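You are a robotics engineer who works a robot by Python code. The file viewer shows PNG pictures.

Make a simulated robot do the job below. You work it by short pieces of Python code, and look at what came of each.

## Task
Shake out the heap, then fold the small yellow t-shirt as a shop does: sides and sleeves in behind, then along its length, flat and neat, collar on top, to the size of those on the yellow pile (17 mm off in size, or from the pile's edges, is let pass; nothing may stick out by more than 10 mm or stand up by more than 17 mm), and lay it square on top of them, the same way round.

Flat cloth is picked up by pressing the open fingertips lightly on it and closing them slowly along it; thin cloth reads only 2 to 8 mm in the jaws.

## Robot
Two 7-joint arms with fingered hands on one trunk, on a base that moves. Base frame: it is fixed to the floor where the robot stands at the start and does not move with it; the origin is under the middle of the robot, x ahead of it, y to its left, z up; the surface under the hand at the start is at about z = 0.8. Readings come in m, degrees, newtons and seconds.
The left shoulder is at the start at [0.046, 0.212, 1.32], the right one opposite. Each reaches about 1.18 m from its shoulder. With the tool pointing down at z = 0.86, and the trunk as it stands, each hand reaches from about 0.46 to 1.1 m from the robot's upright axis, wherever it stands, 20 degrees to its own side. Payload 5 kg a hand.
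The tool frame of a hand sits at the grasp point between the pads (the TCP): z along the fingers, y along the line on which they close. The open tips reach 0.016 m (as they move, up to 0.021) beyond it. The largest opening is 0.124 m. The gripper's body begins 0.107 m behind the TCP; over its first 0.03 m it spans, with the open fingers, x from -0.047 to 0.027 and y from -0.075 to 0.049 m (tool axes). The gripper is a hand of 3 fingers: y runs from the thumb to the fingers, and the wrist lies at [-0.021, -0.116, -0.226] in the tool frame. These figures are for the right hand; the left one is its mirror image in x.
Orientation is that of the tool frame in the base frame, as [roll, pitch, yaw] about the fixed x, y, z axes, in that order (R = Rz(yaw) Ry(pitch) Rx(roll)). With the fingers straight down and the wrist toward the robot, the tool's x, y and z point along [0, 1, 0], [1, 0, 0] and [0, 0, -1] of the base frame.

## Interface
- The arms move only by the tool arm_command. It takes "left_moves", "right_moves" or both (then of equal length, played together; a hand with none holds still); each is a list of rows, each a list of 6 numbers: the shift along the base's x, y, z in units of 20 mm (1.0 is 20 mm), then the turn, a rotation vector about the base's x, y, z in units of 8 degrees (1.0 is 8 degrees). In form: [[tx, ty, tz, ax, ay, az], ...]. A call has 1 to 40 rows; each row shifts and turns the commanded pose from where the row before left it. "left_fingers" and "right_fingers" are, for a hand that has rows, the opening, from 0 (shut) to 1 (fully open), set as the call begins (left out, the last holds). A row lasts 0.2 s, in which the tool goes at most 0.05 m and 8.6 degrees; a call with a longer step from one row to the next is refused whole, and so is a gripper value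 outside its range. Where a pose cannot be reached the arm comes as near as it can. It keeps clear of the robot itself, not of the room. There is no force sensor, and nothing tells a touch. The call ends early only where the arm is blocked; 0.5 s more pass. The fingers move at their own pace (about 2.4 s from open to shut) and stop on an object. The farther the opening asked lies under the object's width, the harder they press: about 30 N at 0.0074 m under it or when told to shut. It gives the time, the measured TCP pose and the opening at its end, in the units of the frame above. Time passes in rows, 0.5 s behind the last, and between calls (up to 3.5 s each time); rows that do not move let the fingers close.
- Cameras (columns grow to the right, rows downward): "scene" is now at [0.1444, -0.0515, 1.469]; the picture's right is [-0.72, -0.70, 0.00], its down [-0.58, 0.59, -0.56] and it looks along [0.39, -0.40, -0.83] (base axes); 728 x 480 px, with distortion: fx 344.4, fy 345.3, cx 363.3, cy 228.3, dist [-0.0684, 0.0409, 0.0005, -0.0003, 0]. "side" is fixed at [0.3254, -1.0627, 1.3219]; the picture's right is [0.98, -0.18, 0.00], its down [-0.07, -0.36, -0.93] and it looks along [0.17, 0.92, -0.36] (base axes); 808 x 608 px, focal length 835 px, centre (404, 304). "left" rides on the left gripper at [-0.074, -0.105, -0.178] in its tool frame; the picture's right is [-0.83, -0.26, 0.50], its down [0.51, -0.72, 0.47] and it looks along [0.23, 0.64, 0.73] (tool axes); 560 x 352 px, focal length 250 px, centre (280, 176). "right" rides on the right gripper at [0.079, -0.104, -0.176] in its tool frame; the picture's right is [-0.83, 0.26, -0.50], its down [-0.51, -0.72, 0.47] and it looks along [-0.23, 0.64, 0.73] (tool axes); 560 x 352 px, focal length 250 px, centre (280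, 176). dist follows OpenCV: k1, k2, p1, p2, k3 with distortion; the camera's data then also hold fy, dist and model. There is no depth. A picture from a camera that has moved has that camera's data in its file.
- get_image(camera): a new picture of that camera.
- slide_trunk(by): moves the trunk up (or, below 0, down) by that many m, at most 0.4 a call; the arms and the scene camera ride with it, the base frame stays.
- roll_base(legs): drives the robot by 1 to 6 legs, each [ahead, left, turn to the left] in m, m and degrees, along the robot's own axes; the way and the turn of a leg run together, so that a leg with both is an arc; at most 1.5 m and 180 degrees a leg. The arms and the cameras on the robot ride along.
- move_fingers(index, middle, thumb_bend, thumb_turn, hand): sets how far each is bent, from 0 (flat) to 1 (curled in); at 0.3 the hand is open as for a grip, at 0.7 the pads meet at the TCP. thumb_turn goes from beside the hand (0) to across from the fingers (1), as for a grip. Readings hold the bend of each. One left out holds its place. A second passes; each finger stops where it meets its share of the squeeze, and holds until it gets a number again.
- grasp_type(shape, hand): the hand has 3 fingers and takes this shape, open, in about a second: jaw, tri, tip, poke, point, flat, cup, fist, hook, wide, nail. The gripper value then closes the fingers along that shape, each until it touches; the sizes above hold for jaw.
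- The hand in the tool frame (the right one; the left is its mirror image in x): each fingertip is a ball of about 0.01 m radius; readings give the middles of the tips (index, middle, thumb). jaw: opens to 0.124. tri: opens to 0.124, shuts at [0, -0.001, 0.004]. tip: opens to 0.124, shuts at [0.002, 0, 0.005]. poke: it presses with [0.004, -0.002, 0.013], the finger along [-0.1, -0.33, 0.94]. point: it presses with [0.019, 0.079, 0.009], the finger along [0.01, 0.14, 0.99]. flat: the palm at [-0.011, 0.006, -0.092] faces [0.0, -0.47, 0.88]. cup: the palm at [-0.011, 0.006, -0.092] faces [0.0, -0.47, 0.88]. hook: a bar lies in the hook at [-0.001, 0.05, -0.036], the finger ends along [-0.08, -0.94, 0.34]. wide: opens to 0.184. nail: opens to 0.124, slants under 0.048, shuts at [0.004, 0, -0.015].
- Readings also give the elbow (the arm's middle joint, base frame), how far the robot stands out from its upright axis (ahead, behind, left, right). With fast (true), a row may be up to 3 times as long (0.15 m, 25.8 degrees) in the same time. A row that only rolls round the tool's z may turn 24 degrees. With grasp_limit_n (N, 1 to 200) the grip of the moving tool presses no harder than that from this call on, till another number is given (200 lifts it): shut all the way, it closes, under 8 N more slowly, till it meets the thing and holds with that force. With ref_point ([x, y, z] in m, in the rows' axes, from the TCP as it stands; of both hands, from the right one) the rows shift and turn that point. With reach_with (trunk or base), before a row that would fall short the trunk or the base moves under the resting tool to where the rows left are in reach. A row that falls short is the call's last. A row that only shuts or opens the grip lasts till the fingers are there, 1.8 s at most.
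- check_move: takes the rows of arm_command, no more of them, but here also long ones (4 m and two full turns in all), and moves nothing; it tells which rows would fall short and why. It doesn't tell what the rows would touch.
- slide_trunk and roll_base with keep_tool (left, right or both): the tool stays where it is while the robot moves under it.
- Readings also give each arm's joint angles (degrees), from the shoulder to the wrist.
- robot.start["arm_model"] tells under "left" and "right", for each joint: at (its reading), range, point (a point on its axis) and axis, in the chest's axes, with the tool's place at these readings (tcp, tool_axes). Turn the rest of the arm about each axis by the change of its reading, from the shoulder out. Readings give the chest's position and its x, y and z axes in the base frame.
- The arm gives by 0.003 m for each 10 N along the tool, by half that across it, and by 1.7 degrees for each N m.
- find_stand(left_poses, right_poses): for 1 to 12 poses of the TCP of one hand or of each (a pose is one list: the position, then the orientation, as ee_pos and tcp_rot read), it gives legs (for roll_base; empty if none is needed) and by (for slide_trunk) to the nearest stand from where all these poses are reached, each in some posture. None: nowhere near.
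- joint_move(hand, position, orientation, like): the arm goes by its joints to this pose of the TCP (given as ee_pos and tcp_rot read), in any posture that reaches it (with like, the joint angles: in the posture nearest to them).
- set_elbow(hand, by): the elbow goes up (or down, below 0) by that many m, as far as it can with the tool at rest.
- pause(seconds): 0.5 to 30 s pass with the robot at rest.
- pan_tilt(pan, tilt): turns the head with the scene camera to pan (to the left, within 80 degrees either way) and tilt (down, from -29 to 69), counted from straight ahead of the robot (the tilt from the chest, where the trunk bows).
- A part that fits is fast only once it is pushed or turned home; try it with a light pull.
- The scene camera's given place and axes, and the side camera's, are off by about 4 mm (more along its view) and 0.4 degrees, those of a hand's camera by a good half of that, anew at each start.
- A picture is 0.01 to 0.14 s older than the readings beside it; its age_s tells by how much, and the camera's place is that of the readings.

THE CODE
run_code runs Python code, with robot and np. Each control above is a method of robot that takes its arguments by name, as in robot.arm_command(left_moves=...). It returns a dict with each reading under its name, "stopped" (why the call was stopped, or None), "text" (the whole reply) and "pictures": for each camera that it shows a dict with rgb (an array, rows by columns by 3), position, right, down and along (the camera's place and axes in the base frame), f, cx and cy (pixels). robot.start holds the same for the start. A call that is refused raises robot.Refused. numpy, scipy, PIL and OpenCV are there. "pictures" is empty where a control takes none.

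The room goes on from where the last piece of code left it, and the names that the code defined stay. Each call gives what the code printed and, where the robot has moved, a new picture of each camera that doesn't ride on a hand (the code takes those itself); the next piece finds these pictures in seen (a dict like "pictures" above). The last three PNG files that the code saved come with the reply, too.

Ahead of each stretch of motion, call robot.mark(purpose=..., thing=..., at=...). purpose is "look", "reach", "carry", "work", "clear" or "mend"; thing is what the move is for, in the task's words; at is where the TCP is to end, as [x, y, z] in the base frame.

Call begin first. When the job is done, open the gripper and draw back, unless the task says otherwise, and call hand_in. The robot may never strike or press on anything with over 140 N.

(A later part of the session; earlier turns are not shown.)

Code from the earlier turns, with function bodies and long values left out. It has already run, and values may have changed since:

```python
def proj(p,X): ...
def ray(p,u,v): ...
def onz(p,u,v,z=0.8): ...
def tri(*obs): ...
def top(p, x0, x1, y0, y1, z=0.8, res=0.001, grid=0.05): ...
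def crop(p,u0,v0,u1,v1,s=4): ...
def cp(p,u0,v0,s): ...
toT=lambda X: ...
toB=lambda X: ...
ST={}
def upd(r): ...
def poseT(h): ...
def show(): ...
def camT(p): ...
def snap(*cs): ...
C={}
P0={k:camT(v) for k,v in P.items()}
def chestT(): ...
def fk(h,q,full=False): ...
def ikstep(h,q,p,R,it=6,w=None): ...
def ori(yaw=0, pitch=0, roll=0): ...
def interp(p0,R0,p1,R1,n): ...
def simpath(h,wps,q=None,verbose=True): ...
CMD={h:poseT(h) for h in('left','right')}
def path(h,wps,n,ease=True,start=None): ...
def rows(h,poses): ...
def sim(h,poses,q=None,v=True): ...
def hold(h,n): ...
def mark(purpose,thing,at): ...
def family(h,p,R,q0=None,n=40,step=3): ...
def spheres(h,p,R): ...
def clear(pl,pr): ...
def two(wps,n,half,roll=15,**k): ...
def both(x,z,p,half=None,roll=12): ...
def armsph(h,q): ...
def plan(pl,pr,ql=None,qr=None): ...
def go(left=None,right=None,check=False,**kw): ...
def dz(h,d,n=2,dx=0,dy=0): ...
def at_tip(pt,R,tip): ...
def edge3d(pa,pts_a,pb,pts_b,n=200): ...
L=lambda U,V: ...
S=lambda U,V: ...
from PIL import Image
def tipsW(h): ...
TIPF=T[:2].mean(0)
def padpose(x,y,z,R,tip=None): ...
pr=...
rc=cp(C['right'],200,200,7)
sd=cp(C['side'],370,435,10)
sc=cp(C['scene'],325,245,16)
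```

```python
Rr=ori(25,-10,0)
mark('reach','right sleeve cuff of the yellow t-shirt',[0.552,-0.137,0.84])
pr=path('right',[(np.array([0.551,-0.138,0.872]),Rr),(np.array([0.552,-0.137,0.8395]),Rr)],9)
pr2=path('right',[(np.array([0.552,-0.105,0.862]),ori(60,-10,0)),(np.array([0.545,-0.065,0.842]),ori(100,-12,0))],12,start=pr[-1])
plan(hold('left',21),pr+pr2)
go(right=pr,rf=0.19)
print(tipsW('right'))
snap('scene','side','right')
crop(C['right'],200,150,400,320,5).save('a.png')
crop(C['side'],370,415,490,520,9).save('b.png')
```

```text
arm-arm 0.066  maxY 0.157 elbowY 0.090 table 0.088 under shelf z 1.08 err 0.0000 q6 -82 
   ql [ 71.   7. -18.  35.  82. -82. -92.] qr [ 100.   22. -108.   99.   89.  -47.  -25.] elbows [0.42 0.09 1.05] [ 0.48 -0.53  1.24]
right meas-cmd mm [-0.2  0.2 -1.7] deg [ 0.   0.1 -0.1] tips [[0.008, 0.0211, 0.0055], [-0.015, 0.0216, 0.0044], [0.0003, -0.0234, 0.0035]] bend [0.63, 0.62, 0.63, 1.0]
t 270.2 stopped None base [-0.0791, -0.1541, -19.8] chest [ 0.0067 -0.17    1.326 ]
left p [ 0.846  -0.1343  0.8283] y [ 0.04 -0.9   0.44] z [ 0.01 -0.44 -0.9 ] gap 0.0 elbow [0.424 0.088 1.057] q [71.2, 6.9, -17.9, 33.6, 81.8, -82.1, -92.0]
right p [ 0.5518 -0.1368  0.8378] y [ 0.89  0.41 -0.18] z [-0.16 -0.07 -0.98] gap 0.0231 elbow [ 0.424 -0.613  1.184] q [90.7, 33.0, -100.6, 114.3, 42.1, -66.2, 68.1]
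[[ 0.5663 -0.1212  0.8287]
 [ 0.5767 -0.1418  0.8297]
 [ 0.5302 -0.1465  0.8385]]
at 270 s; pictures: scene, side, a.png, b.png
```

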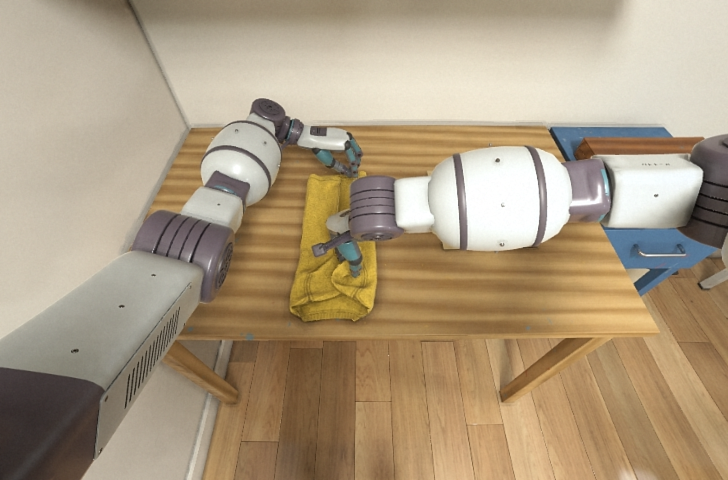

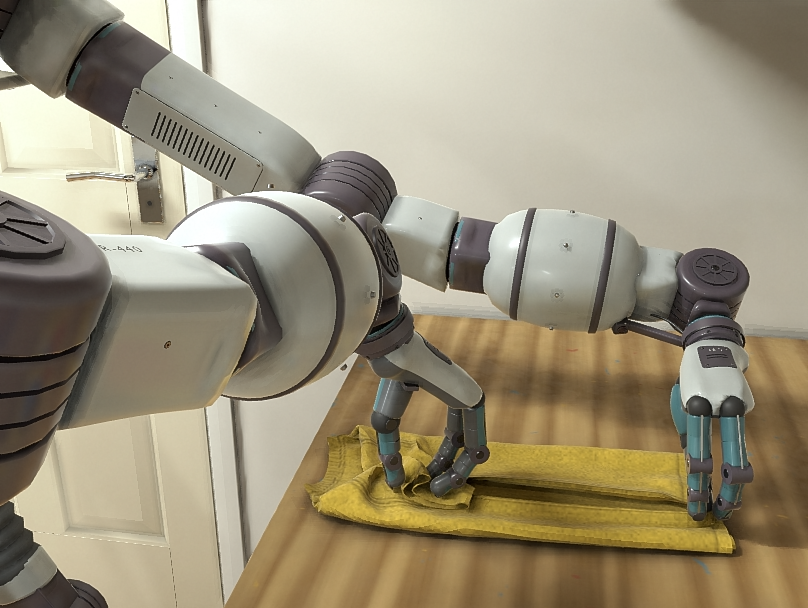

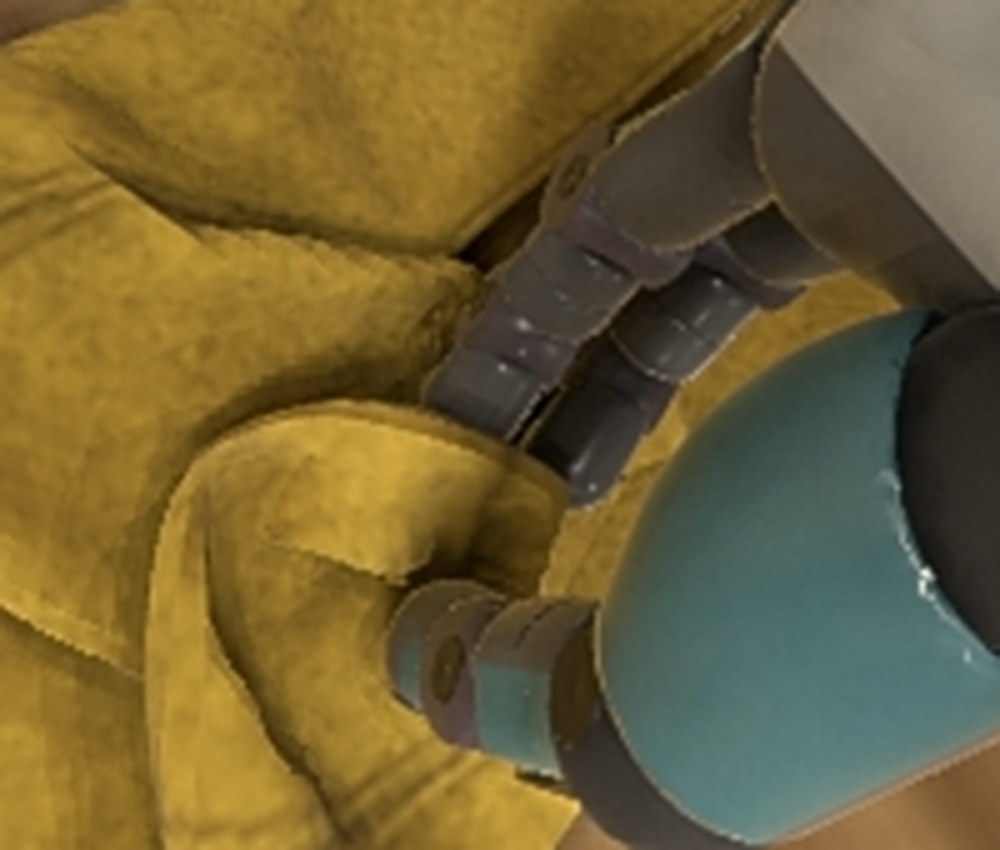

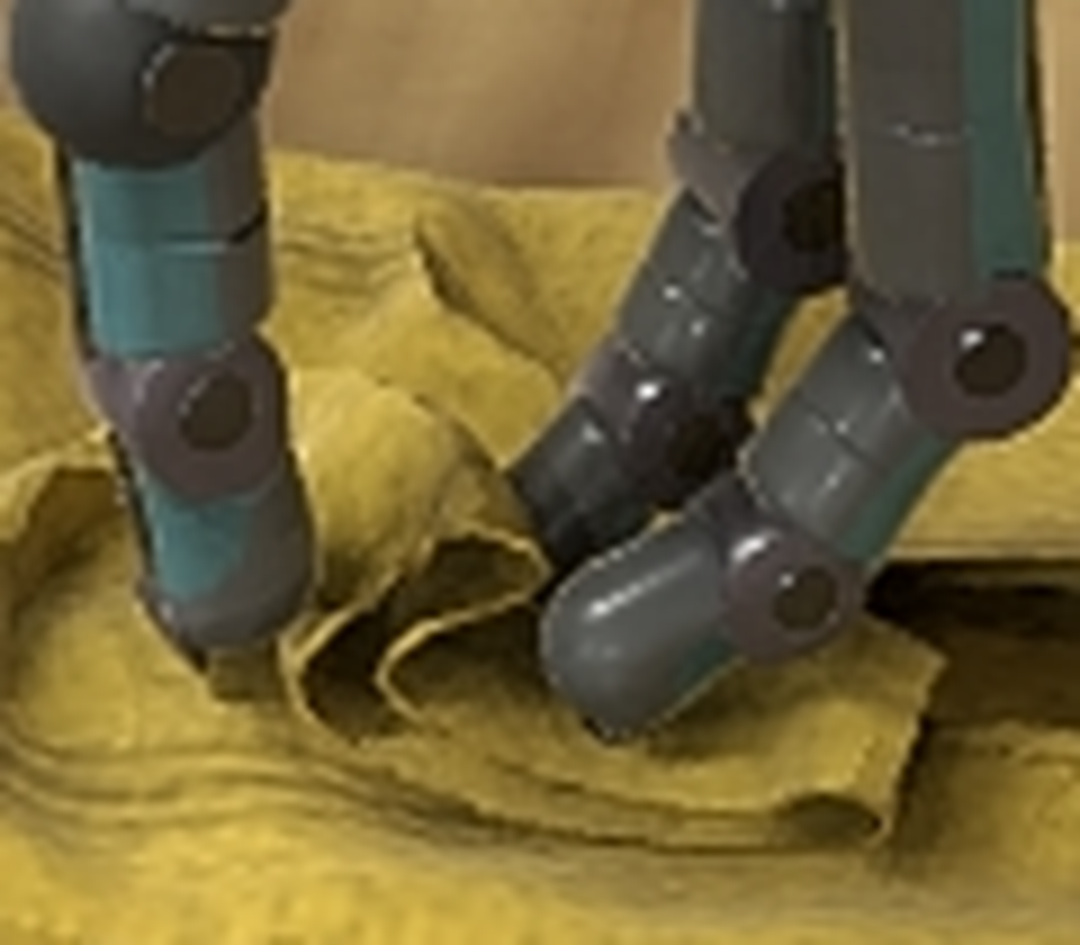

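```python
go(right=path('right',[(np.array([0.552,-0.137,0.8435]),ori(25,-22,0))],2))
go(right=hold('right',3),rf=0.0)
mark('work','right sleeve of the yellow t-shirt',[0.552,-0.105,0.862])
pr=path('right',[(np.array([0.553,-0.122,0.857]),ori(42,-18,0)),(np.array([0.552,-0.10,0.862]),ori(65,-12,0))],7)
go(right=pr)
snap('scene','side','right')
crop(C['right'],150,120,400,340,4).save('a.png')
crop(C['side'],290,400,530,560,5).save('b.png')
```

```text
right meas-cmd mm [-1.1  0.4 -1.5] deg [ 0.1  0.3 -0.1] tips [[0.008, 0.0211, 0.0055], [-0.015, 0.0216, 0.0044], [0.0003, -0.0234, 0.0035]] bend [0.63, 0.62, 0.63, 1.0]
t 271.0 stopped None base [-0.0791, -0.1541, -19.8] chest [ 0.007  -0.1701  1.3259]
left p [ 0.846  -0.1344  0.8277] y [ 0.04 -0.9   0.44] z [ 0.01 -0.44 -0.9 ] gap 0.0 elbow [0.424 0.088 1.057] q [71.2, 6.9, -17.9, 33.6, 81.8, -82.1, -92.0]
right p [ 0.5509 -0.1366  0.842 ] y [ 0.84  0.39 -0.38] z [-0.34 -0.16 -0.93] gap 0.0231 elbow [ 0.444 -0.585  1.201] q [93.7, 29.3, -100.5, 107.7, 58.7, -69.5, 60.4]
right meas-cmd mm [-1.   0.2 -1.4] deg [0.  0.1 0. ] tips [[0.0088, 0.0056, 0.0056], [-0.0173, 0.0027, 0.0032], [-0.0005, -0.0101, 0.004]] bend [0.69, 0.71, 0.7, 1.0]
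t 273.0 stopped None base [-0.0791, -0.1542, -19.8] chest [ 0.0068 -0.17    1.3259]
left p [ 0.846  -0.1344  0.8282] y [ 0.04 -0.9   0.44] z [ 0.01 -0.44 -0.9 ] gap 0.0 elbow [0.424 0.088 1.057] q [71.2, 6.9, -17.9, 33.6, 81.8, -82.1, -92.0]
right p [ 0.551  -0.1368  0.8421] y [ 0.84  0.39 -0.38] z [-0.34 -0.16 -0.93] gap 0.0 elbow [ 0.443 -0.585  1.201] q [93.7, 29.3, -100.5, 107.7, 58.5, -69.6, 60.5]
right meas-cmd mm [ 0.2 -0.2 -0.9] deg [-0.  -0.   0.2] tips [[0.0107, 0.0054, 0.0059], [-0.0173, 0.0027, 0.0032], [-0.0008, -0.0081, 0.0036]] bend [0.7, 0.71, 0.7, 1.0]
t 275.1 stopped None base [-0.0791, -0.1542, -19.8] chest [ 0.0065 -0.1701  1.3263]
left p [ 0.846  -0.1345  0.8283] y [ 0.04 -0.9   0.44] z [ 0.01 -0.44 -0.9 ] gap 0.0 elbow [0.424 0.088 1.058] q [71.2, 6.8, -17.9, 33.4, 81.8, -82.1, -92.1]
right p [ 0.5522 -0.1002  0.8611] y [ 0.41  0.89 -0.21] z [-0.09 -0.19 -0.98] gap 0.0 elbow [ 0.449 -0.586  1.222] q [96.6, 29.4, -102.7, 108.0, 65.2, -52.2, 20.5]
at 275 s; pictures: scene, side, a.png, b.png
```

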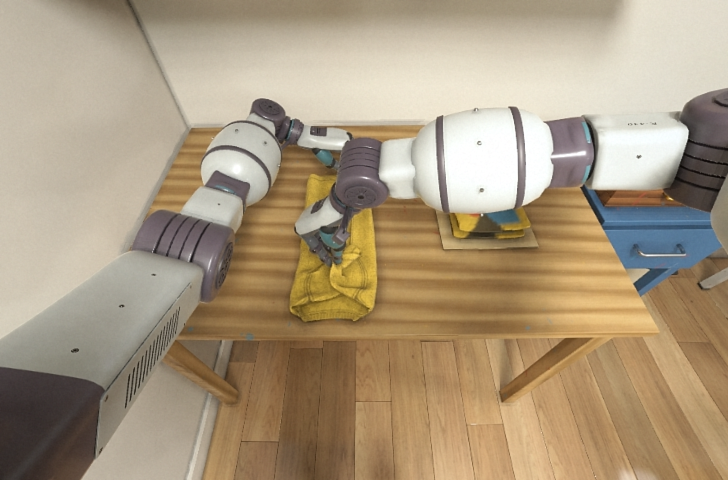

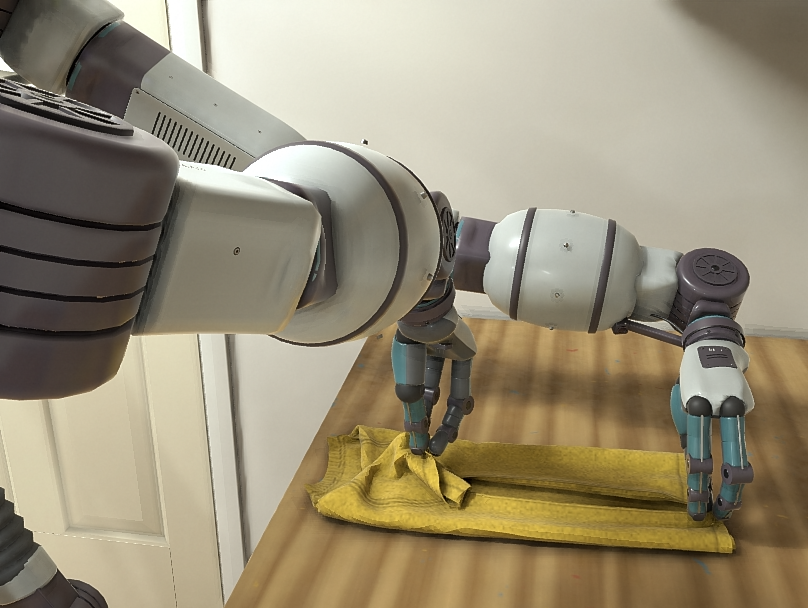

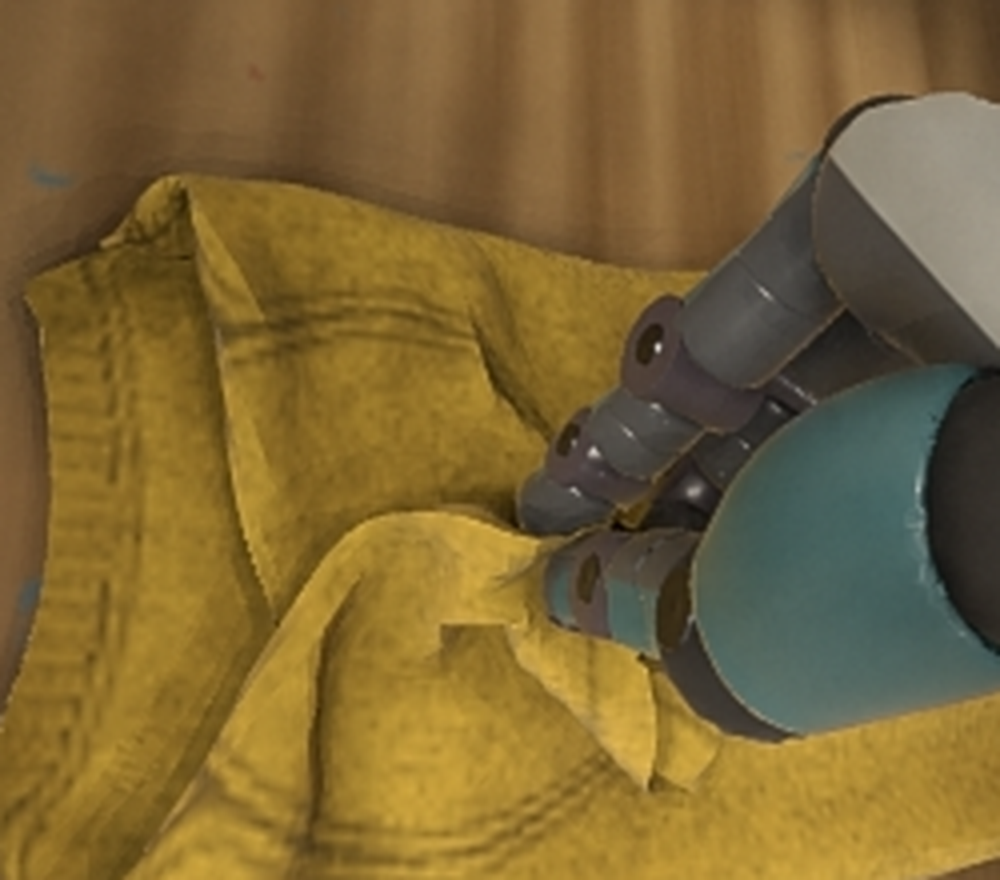

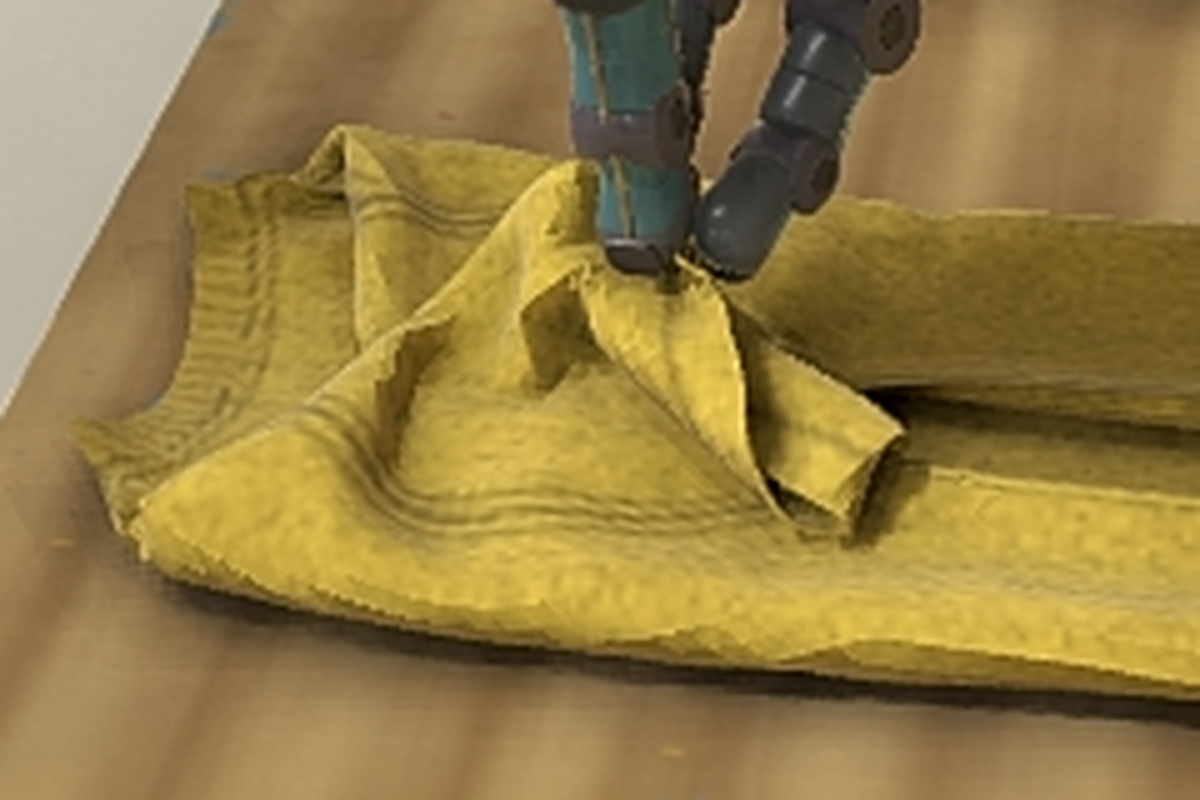

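```python
mark('work','right sleeve of the yellow t-shirt',[0.546,-0.052,0.843])
pr=path('right',[(np.array([0.549,-0.072,0.856]),ori(85,-12,0)),(np.array([0.546,-0.052,0.843]),ori(100,-12,0))],7)
plan(hold('left',7),pr)
go(right=pr)
snap('scene','side','right')
crop(C['right'],150,120,400,340,4).save('a.png')
crop(C['side'],290,400,530,560,5).save('b.png')
top(C['scene'],0.42,0.92,-0.34,0.12,res=0.0005,z=0.81).save('c.png')
```

```text
arm-arm 0.056  maxY 0.156 elbowY 0.089 table 0.088 under shelf z 1.08 err 0.0000 q6 -82 
   ql [ 71.   7. -18.  34.  82. -82. -92.] qr [  97.   21. -104.   98.   87.  -51.  -25.] elbows [0.42 0.09 1.06] [ 0.47 -0.52  1.22]
right meas-cmd mm [-0.7  0.1 -1.3] deg [ 0.2  0.3 -0.3] tips [[0.0094, 0.0042, 0.0058], [-0.017, 0.0042, 0.0043], [-0.0021, -0.0072, 0.0033]] bend [0.7, 0.71, 0.7, 1.0]
t 277.0 stopped None base [-0.0791, -0.1542, -19.8] chest [ 0.0073 -0.17    1.3253]
left p [ 0.8461 -0.1343  0.8282] y [ 0.04 -0.9   0.44] z [ 0.01 -0.44 -0.9 ] gap 0.0 elbow [0.424 0.089 1.055] q [71.2, 6.9, -17.9, 34.0, 81.8, -82.2, -91.8]
right p [ 0.5453 -0.0519  0.8417] y [-0.17  0.97 -0.2 ] z [ 0.03 -0.2  -0.98] gap 0.0 elbow [ 0.472 -0.525  1.213] q [96.4, 21.6, -103.2, 98.3, 86.5, -51.0, -24.8]
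at 279 s; pictures: scene, side, a.png, b.png, c.png
```

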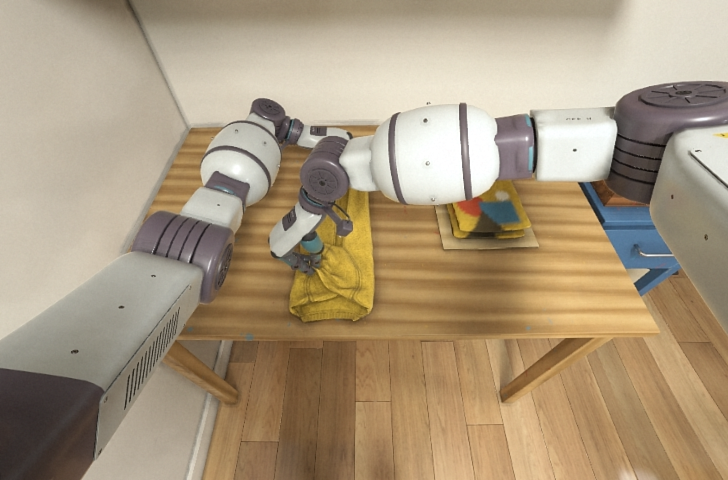

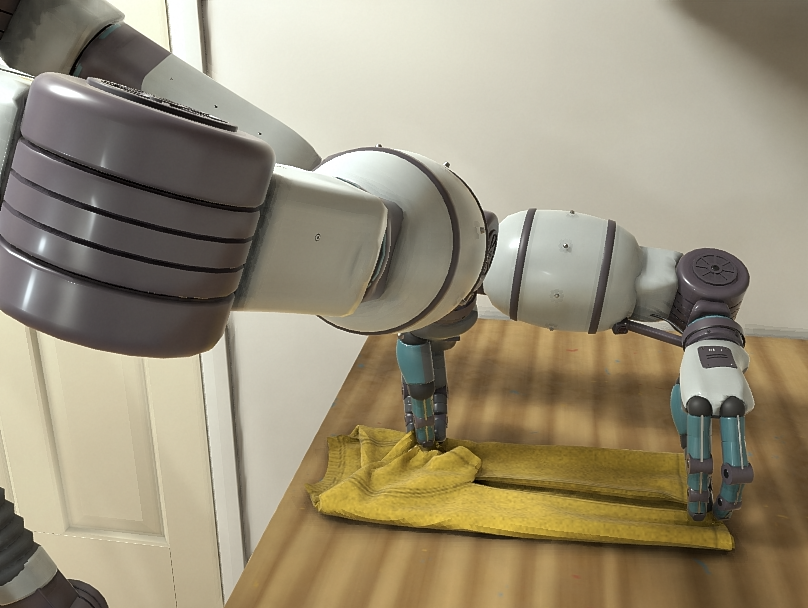

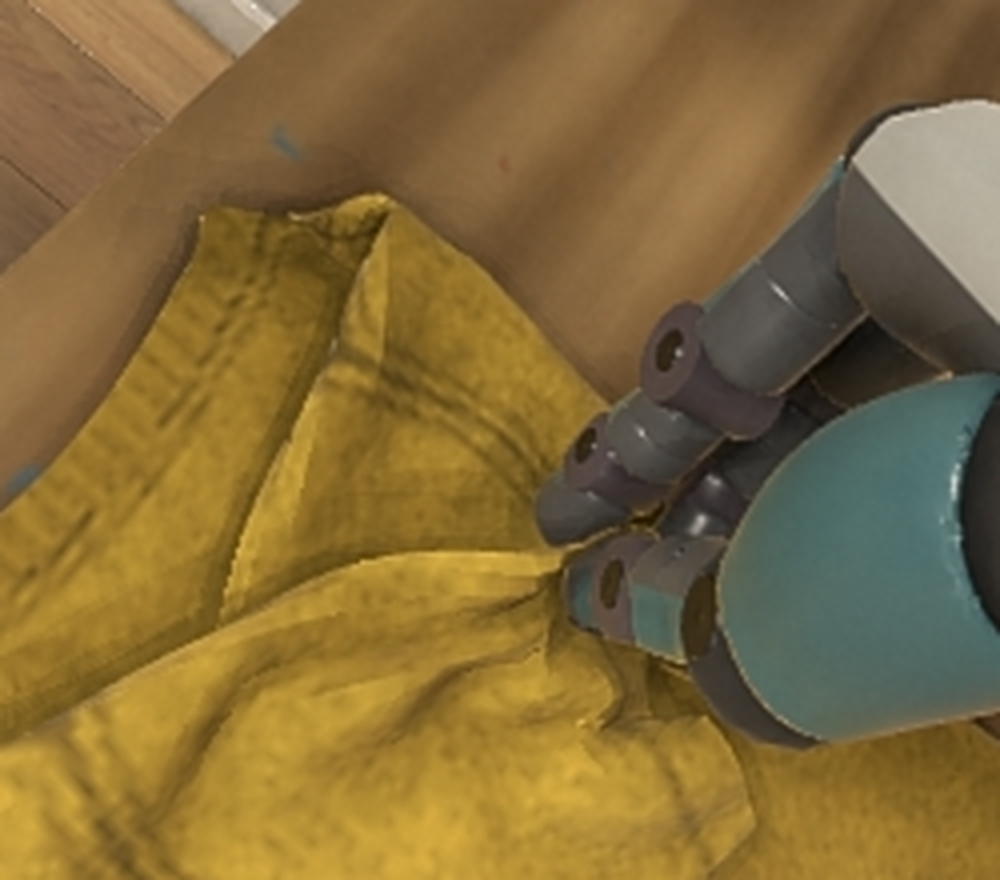

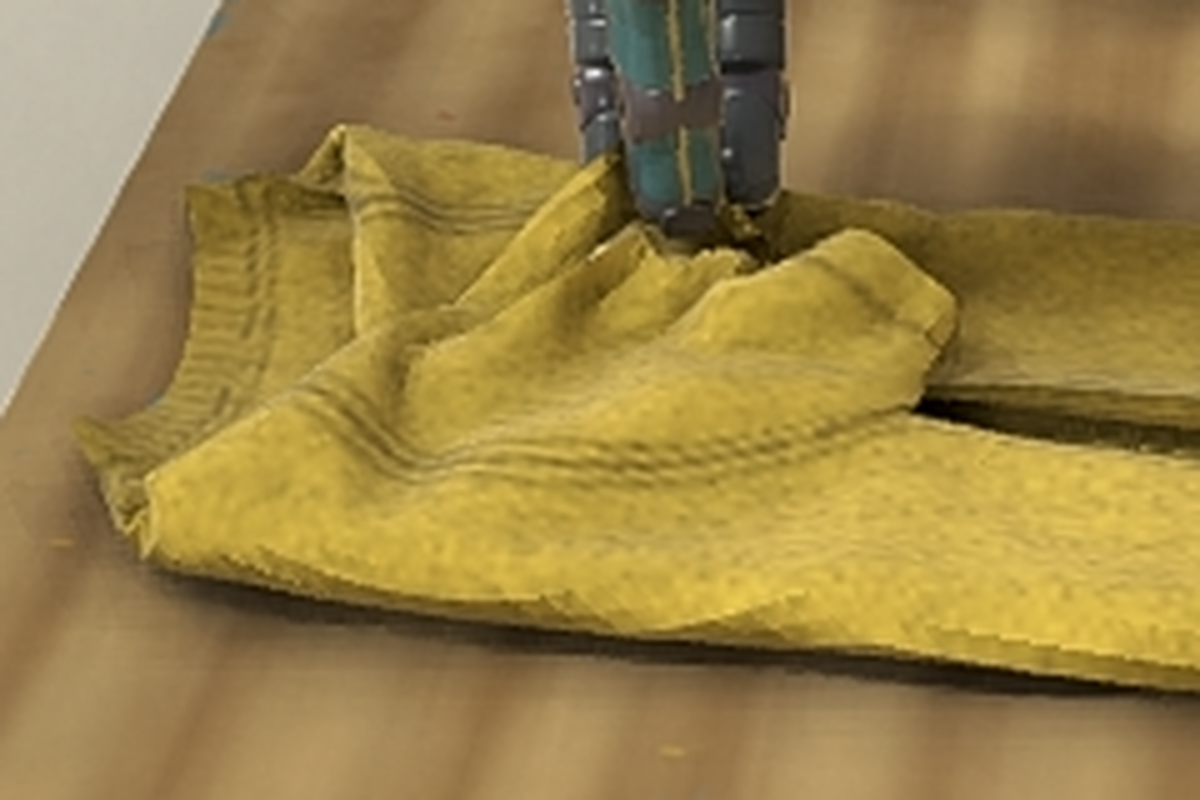

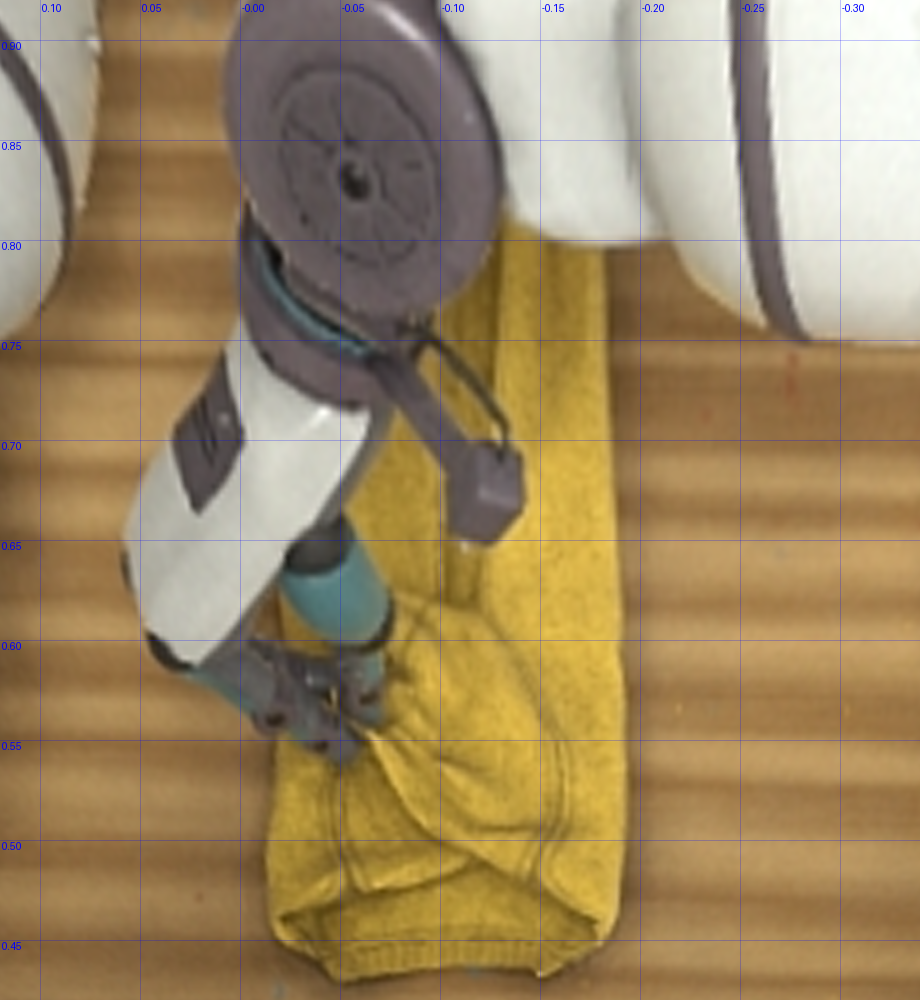

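```python
mark('work','right side and sleeve of the yellow t-shirt',[0.538,-0.05,0.833])
pl=path('left',[(np.array([0.845,-0.136,0.8215]),ori(-88,8,0))],4)
pr=path('right',[(np.array([0.538,-0.05,0.833]),ori(102,-12,0))],4)
go(left=pl,right=pr)
mark('clear','right side and sleeve of the yellow t-shirt',[0.55,-0.17,0.90])
pl=hold('left',2)+path('left',[(np.array([0.846,-0.122,0.825]),ori(-88,4,0)),(np.array([0.846,-0.112,0.85]),ori(-85,2,0)),(np.array([0.82,-0.07,0.89]),ori(-70,0,0))],10)
pr=hold('right',2)+path('right',[(np.array([0.537,-0.046,0.868]),ori(98,-10,0)),(np.array([0.545,-0.11,0.90]),ori(70,0,0)),(np.array([0.55,-0.18,0.90]),ori(40,0,0))],10)
plan(pl,pr)
go(left=pl,right=pr,lf=0.15,rf=0.17)
snap('scene','side','right','left')
crop(C['right'],100,50,460,352,3).save('a.png')
crop(C['side'],290,400,770,570,2.5 if False else 3).save('b.png')
top(C['scene'],0.42,0.92,-0.34,0.12,res=0.0005,z=0.81).save('c.png')
```

```text
left meas-cmd mm [ 1.2 -0.1 -0.3] deg [-0.3 -0.2  0.1] tips [[-0.0071, 0.005, 0.0052], [0.0181, 0.001, 0.004], [0.001, -0.0079, 0.0035]] bend [0.7, 0.72, 0.7, 1.0]
right meas-cmd mm [-1.   0.2 -1.4] deg [-0.2  0.1 -0.1] tips [[0.0091, 0.0051, 0.0055], [-0.017, 0.0044, 0.005], [-0.0021, -0.0072, 0.0033]] bend [0.7, 0.71, 0.7, 1.0]
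t 280.9 stopped None base [-0.0791, -0.1542, -19.8] chest [ 0.0071 -0.1703  1.3253]
left p [ 0.8462 -0.1361  0.8212] y [ 0.04 -0.99  0.14] z [ 0.01 -0.14 -0.99] gap 0.0 elbow [0.426 0.086 1.058] q [71.7, 7.3, -26.9, 41.7, 69.8, -80.3, -80.1]
right p [ 0.537  -0.0498  0.8316] y [-0.2   0.96 -0.21] z [ 0.04 -0.21 -0.98] gap 0.0 elbow [ 0.472 -0.52   1.207] q [95.7, 21.0, -103.7, 98.3, 86.0, -51.2, -26.2]
arm-arm 0.042  maxY 0.229 elbowY 0.164 table 0.098 under shelf z 1.18 err 0.0000 q6 -82 
   ql [ 65.  17. -27.  69.  60. -82. -50.] qr [ 89.  45. -94. 123.  41. -56.  50.] elbows [0.38 0.16 1.02] [ 0.37 -0.7   1.19]
left meas-cmd mm [ 1.3 -0.8 -0.7] deg [ 0.1 -0.2  0.1] tips [[-0.0084, 0.0197, 0.0047], [0.0149, 0.0193, 0.005], [0.0001, -0.0209, 0.0047]] bend [0.64, 0.64, 0.64, 1.0]
right meas-cmd mm [ 0.2 -0.2 -1.5] deg [ 0.2  0.1 -0.1] tips [[0.0072, 0.0204, 0.0047], [-0.0168, 0.0203, 0.0042], [0.0002, -0.0207, 0.0043]] bend [0.63, 0.63, 0.64, 1.0]
t 284.9 stopped None base [-0.0791, -0.1542, -19.8] chest [ 0.007  -0.1702  1.3261]
left p [ 0.8213 -0.0708  0.8893] y [ 0.34 -0.94  0.  ] z [ 0.  0. -1.] gap 0.019 elbow [0.384 0.168 1.027] q [65.5, 17.4, -28.6, 68.4, 61.3, -80.9, -49.3]
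right p [ 0.5502 -0.1802  0.8985] y [ 0.77  0.64 -0.  ] z [-0.  0. -1.] gap 0.0208 elbow [ 0.364 -0.696  1.19 ] q [88.0, 45.1, -93.3, 123.1, 40.3, -56.3, 49.9]
at 285 s; pictures: scene, side, a.png, b.png, c.png
```

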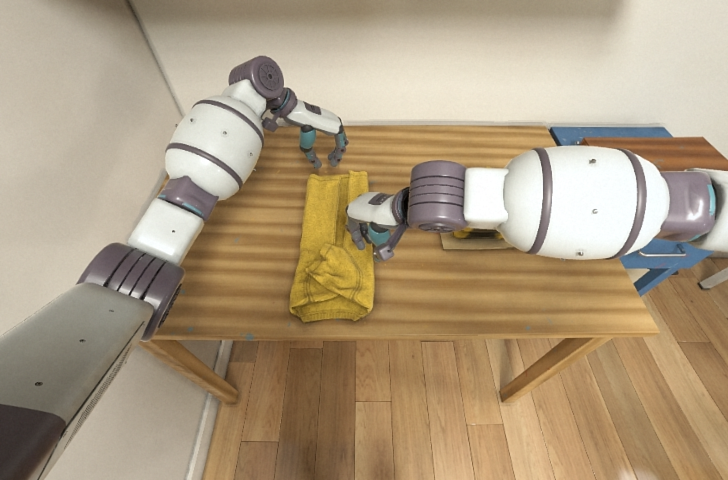

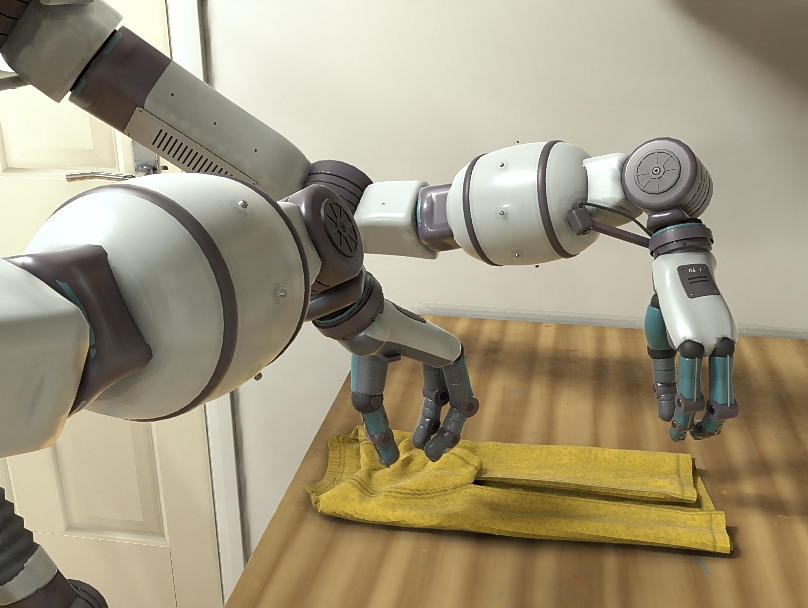

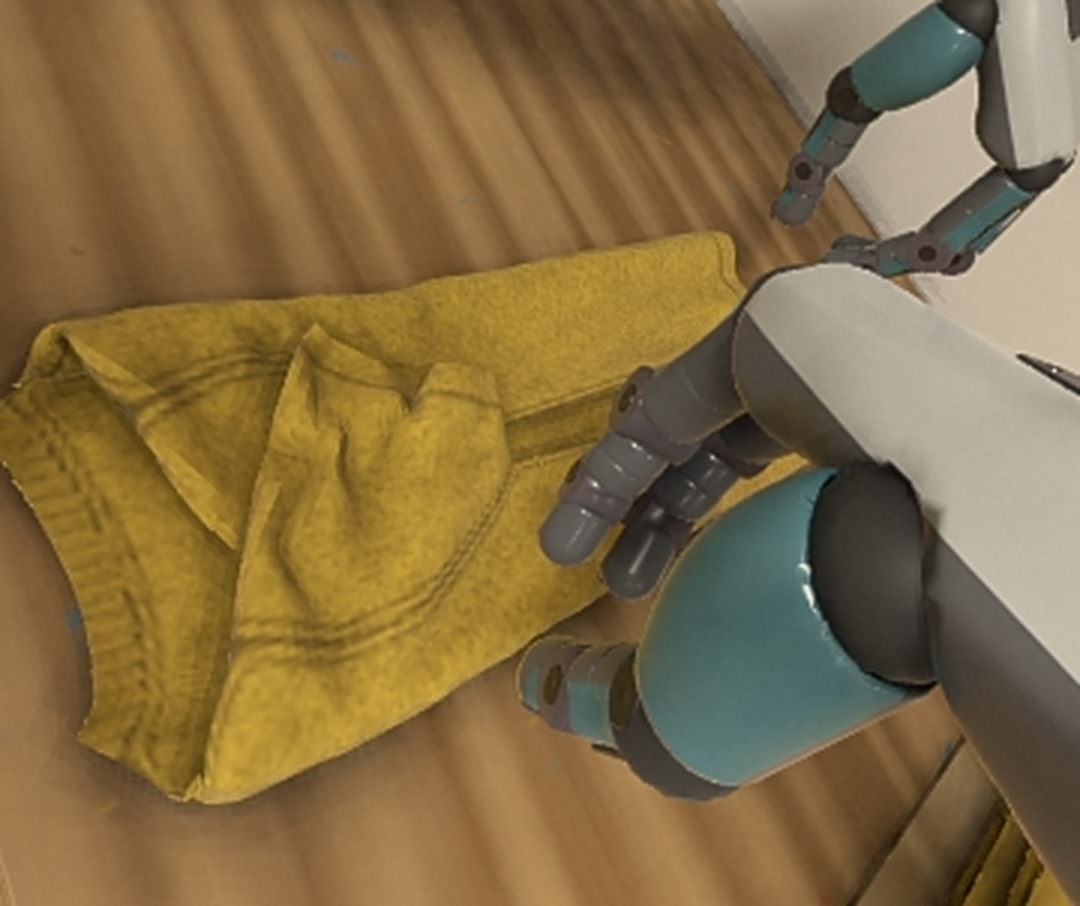

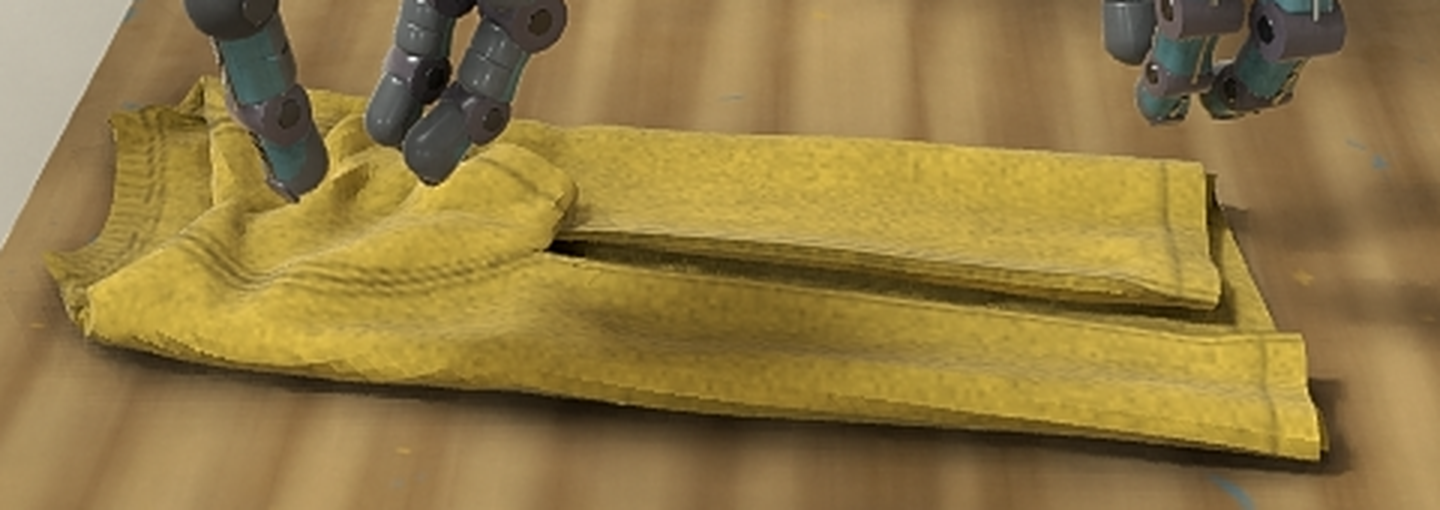

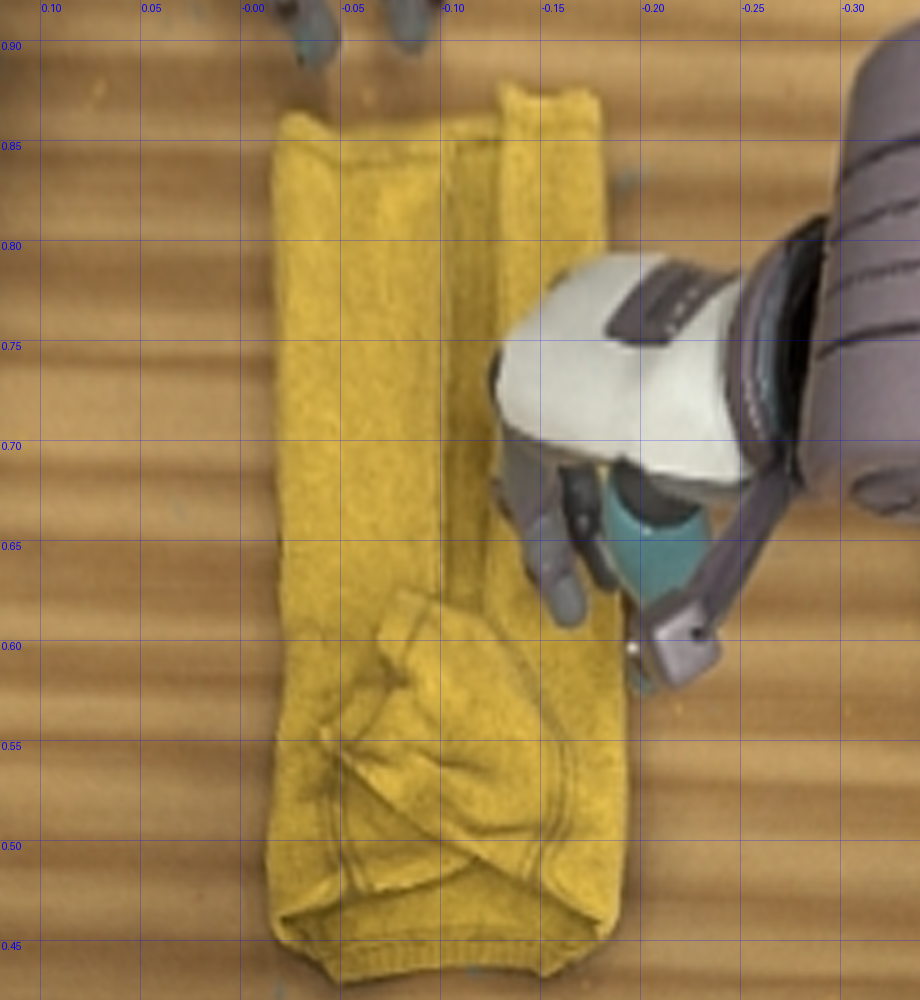

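```python
rc=cp(C['right'],100,50,3); sd=cp(C['side'],290,400,3)
def sct(X,Y): # point picked in the z=0.81 top view -> scene observation
    uv=proj(C['scene'],np.array([X,Y,0.81])); uv=np.array(uv).ravel()
    return cp(C['scene'],0,0,1)(uv[0],uv[1])
for nm,obs in [('Rcorner',[rc(317,327),sct(0.553,-0.040)]),('Runder',[rc(492,375),sd(575,190),sct(0.624,-0.082)]),
               ('Rarmpit',[rc(510,465),sd(548,250),sct(0.613,-0.121)]),('Rsh',[rc(235,635),sd(185,235),sct(0.478,-0.145)]),
               ('Lfoldtop',[rc(62,332),sd(205,78),sct(0.461,-0.02)]),('Rfoldtop',[rc(200,780),sd(92,290),sct(0.458,-0.182)]),
               ('hemRflap',[sd(1302,335),sct(0.879,-0.131)]),('hemLfold',[rc(720,233),sd(1203,163),sct(0.863,-0.028)]),
               ('colL',[sd(110,120),sct(0.428,-0.05)]),('colR',[rc(80,738),sd(45,255),sct(0.431,-0.15)])]:
    p,e=tri(*obs); print(nm,p.round(4),[np.round(x,1).tolist() for x in e])
print(P0.keys())
crop(C['left'],0,0,560,352,2).save('a.png')
top(P0['scene'],0.58,0.92,-0.64,-0.30,res=0.0004,z=0.843).save('b.png')
```

```text
Rcorner [ 0.5342 -0.0461  0.843 ] [[-0.8, 0.6], [-0.1, -0.5]]
Runder [ 0.6189 -0.0788  0.8162] [[1.3, 3.5], [0.4, -1.7], [-1.7, 0.2]]
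Rarmpit [ 0.6108 -0.118   0.8117] [[2.3, 1.1], [-1.1, 0.5], [-1.3, 0.4]]
Rsh [ 0.4781 -0.1399  0.8162] [[3.5, 2.0], [-4.6, 1.8], [-2.5, -1.4]]
Lfoldtop [ 0.4611 -0.0168  0.8128] [[2.4, 3.2], [-1.8, -0.6], [-1.7, -0.6]]
Rfoldtop [ 0.4553 -0.1762  0.8164] [[4.8, 3.4], [-2.8, 0.5], [-2.7, -0.1]]
hemRflap [ 0.8697 -0.1319  0.8169] [[0.9, -1.0], [0.1, 0.4]]
hemLfold [ 0.8519 -0.0243  0.8175] [[2.2, 2.2], [-0.1, -1.0], [-2.0, 0.8]]
colL [ 0.4304 -0.0488  0.8073] [[-1.0, 0.5], [-0.3, -0.6]]
colR [ 0.431  -0.1473  0.8097] [[3.4, 1.2], [-1.7, -0.0], [-1.3, 0.1]]
dict_keys(['scene', 'side', 'left', 'right'])
at 285 s; pictures: a.png, b.png
```

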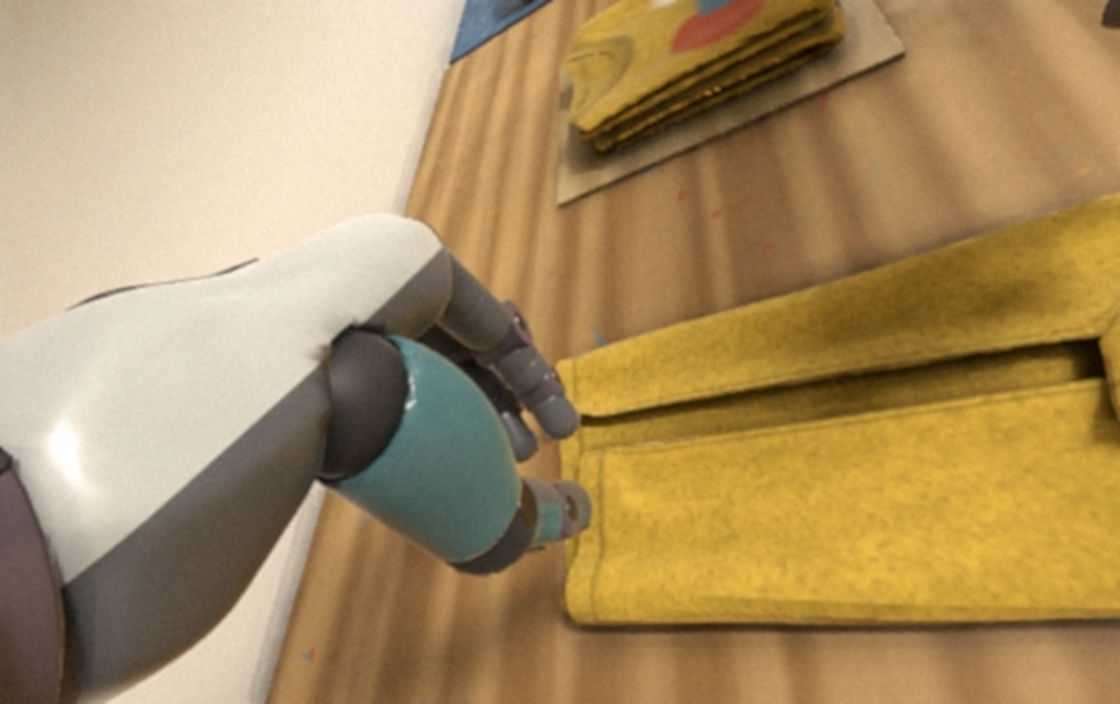

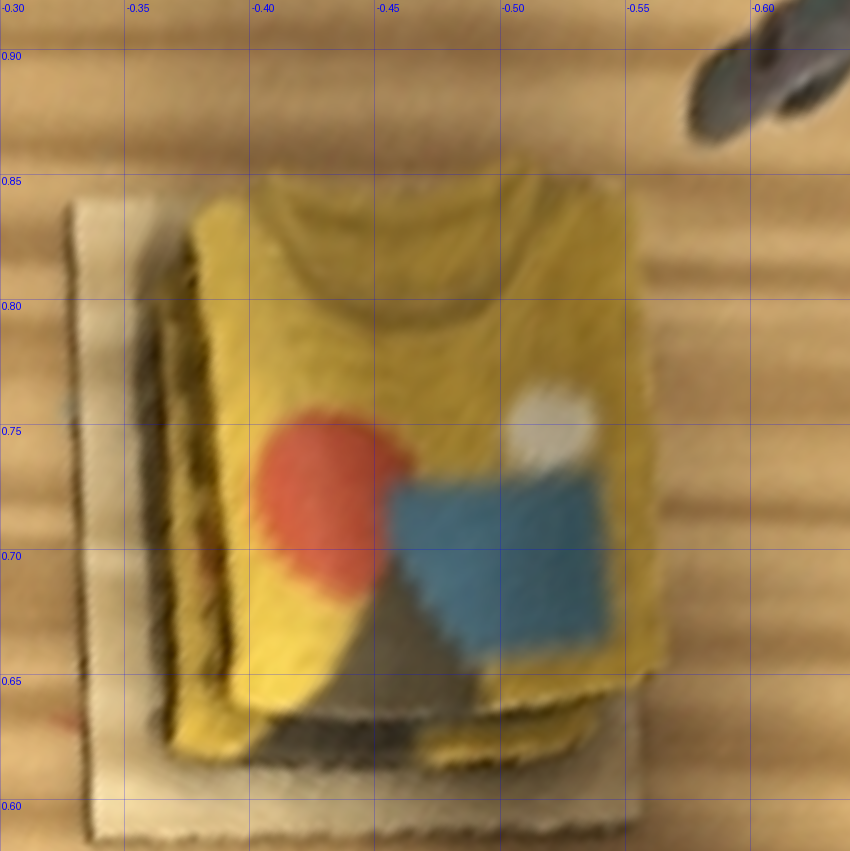

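```python
TIPL=TIPF*np.array([-1,1,1])
def padL(x,y,z,R): return (np.array([x,y,z])-R@TIPL,R)
for yaw in [-60,-45,-30]:
    Rs=ori(yaw,22,3)
    pl=path('left',[(np.array([0.68,0.0,0.89]),ori(yaw-5,8,0)),padL(0.585,-0.115,0.875,Rs),padL(0.58,-0.135,0.817,Rs),padL(0.57,-0.04,0.817,Rs),padL(0.57,-0.03,0.86,Rs)],30)
    pr=path('right',[(np.array([0.565,-0.174,0.86]),ori(5,0,0)),(np.array([0.565,-0.174,0.82]),ori(5,1,0))],10); pr=pr+[pr[-1]]*20
    print(yaw); plan(pl,pr)
    p,R=pl[-1]
    print('   wrist',(p+R@np.array([0.021,-0.116,-0.226])).round(3),'cam',(p+R@np.array([-0.074,-0.105,-0.178])).round(3))
```

```text
-60
arm-arm 0.075  maxY 0.382 elbowY 0.317 table 0.009 under shelf z 1.18 err 0.0000 q6 -81 
   ql [  9.  35.  -2. 111.  80. -57. -58.] qr [ 77.  37. -92. 118.  20. -79.  85.] elbows [-0.    0.32  0.93] [ 0.37 -0.64  1.11]
   wrist [0.43  0.234 0.955] cam [0.365 0.162 0.91 ]
-45
arm-arm 0.068  maxY 0.399 elbowY 0.334 table 0.009 under shelf z 1.18 err 0.0000 q6 -81 
   ql [  2.  38.  -5. 120.  62. -41. -35.] qr [ 77.  37. -92. 118.  20. -79.  85.] elbows [-0.05  0.33  0.95] [ 0.37 -0.64  1.11]
   wrist [0.367 0.189 0.955] cam [0.323 0.102 0.91 ]
-30
arm-arm 0.038  maxY 0.372 elbowY 0.307 table 0.009 under shelf z 1.18 err 0.0000 q6 -81 
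   ql [ -3.  34.  -8. 127.  30. -37.  -5.] qr [ 77.  37. -92. 118.  20. -79.  85.] elbows [-0.09  0.31  0.94] [ 0.37 -0.64  1.11]
   wrist [0.317 0.129 0.955] cam [0.297 0.034 0.91 ]
at 285 s; pictures: none, as the robot has not moved
```

```python
print(ST['stands out'],ST['robot x, y, heading'],toT(np.array([*ST['robot x, y, heading'][:2],0])))
def sh(pp,dy): return [(p+np.array([0,dy,0]),R) for p,R in pp]
def planS(pl,pr,dy):
    # lead-in from the present pose, targets shifted as if the base stood dy further right
    a=path('left',[(pl[0][0]+np.array([0,dy,0]),pl[0][1])],8)+sh(pl,dy)
    b=path('right',[(pr[0][0]+np.array([0,dy,0]),pr[0][1])],8)+sh(pr,dy)
    plan(a,b)
for dy in [0.14]:
  for yaw in [-62,-75,-50]:
    Rs=ori(yaw,22,3)
    pl=path('left',[(np.array([0.68,-0.05,0.89]),ori(yaw-5,8,0)),padL(0.585,-0.115,0.875,Rs),padL(0.58,-0.135,0.817,Rs),padL(0.57,-0.04,0.817,Rs),padL(0.57,-0.03,0.86,Rs)],30,start=(np.array([0.82,-0.21,0.89]),CMD['left'][1]))
    pr=path('right',[(np.array([0.565,-0.174,0.86]),ori(5,0,0)),(np.array([0.565,-0.174,0.82]),ori(5,1,0))],10,start=(np.array([0.55,-0.32,0.9]),CMD['right'][1])); pr=pr+[pr[-1]]*20
    print(dy,yaw); planS(pl,pr,dy)
Image.fromarray(C['scene']['rgb']).resize((1456,960)).save('a.png')
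```

```text
[0.89, 0.26, 0.42, 0.6] [-0.0791, -0.1542, -19.8] [-0.0222 -0.1719  0.    ]
0.14 -62
arm-arm 0.069  maxY 0.443 elbowY 0.339 table 0.009 under shelf z 1.18 err 0.0000 q6 -88 
   ql [  9.  38.  11. 100.  93. -69. -73.] qr [ 78.  19. -92. 109.  20. -86.  88.] elbows [-0.    0.34  0.94] [ 0.42 -0.51  1.08]
0.14 -75
arm-arm 0.073  maxY 0.466 elbowY 0.347 table 0.009 under shelf z 1.18 err 0.0000 q6 -88 
   ql [ 19.  39.   5.  90.  97. -80. -83.] qr [ 78.  19. -92. 109.  20. -86.  88.] elbows [0.06 0.35 0.95] [ 0.42 -0.51  1.08]
0.14 -50
arm-arm 0.062  maxY 0.419 elbowY 0.335 table 0.009 under shelf z 1.18 err 0.0000 q6 -88 
   ql [  1.  37.  12. 108.  86. -56. -63.] qr [ 78.  19. -92. 109.  20. -86.  88.] elbows [-0.06  0.34  0.95] [ 0.42 -0.51  1.08]
at 285 s; pictures: a.png
```

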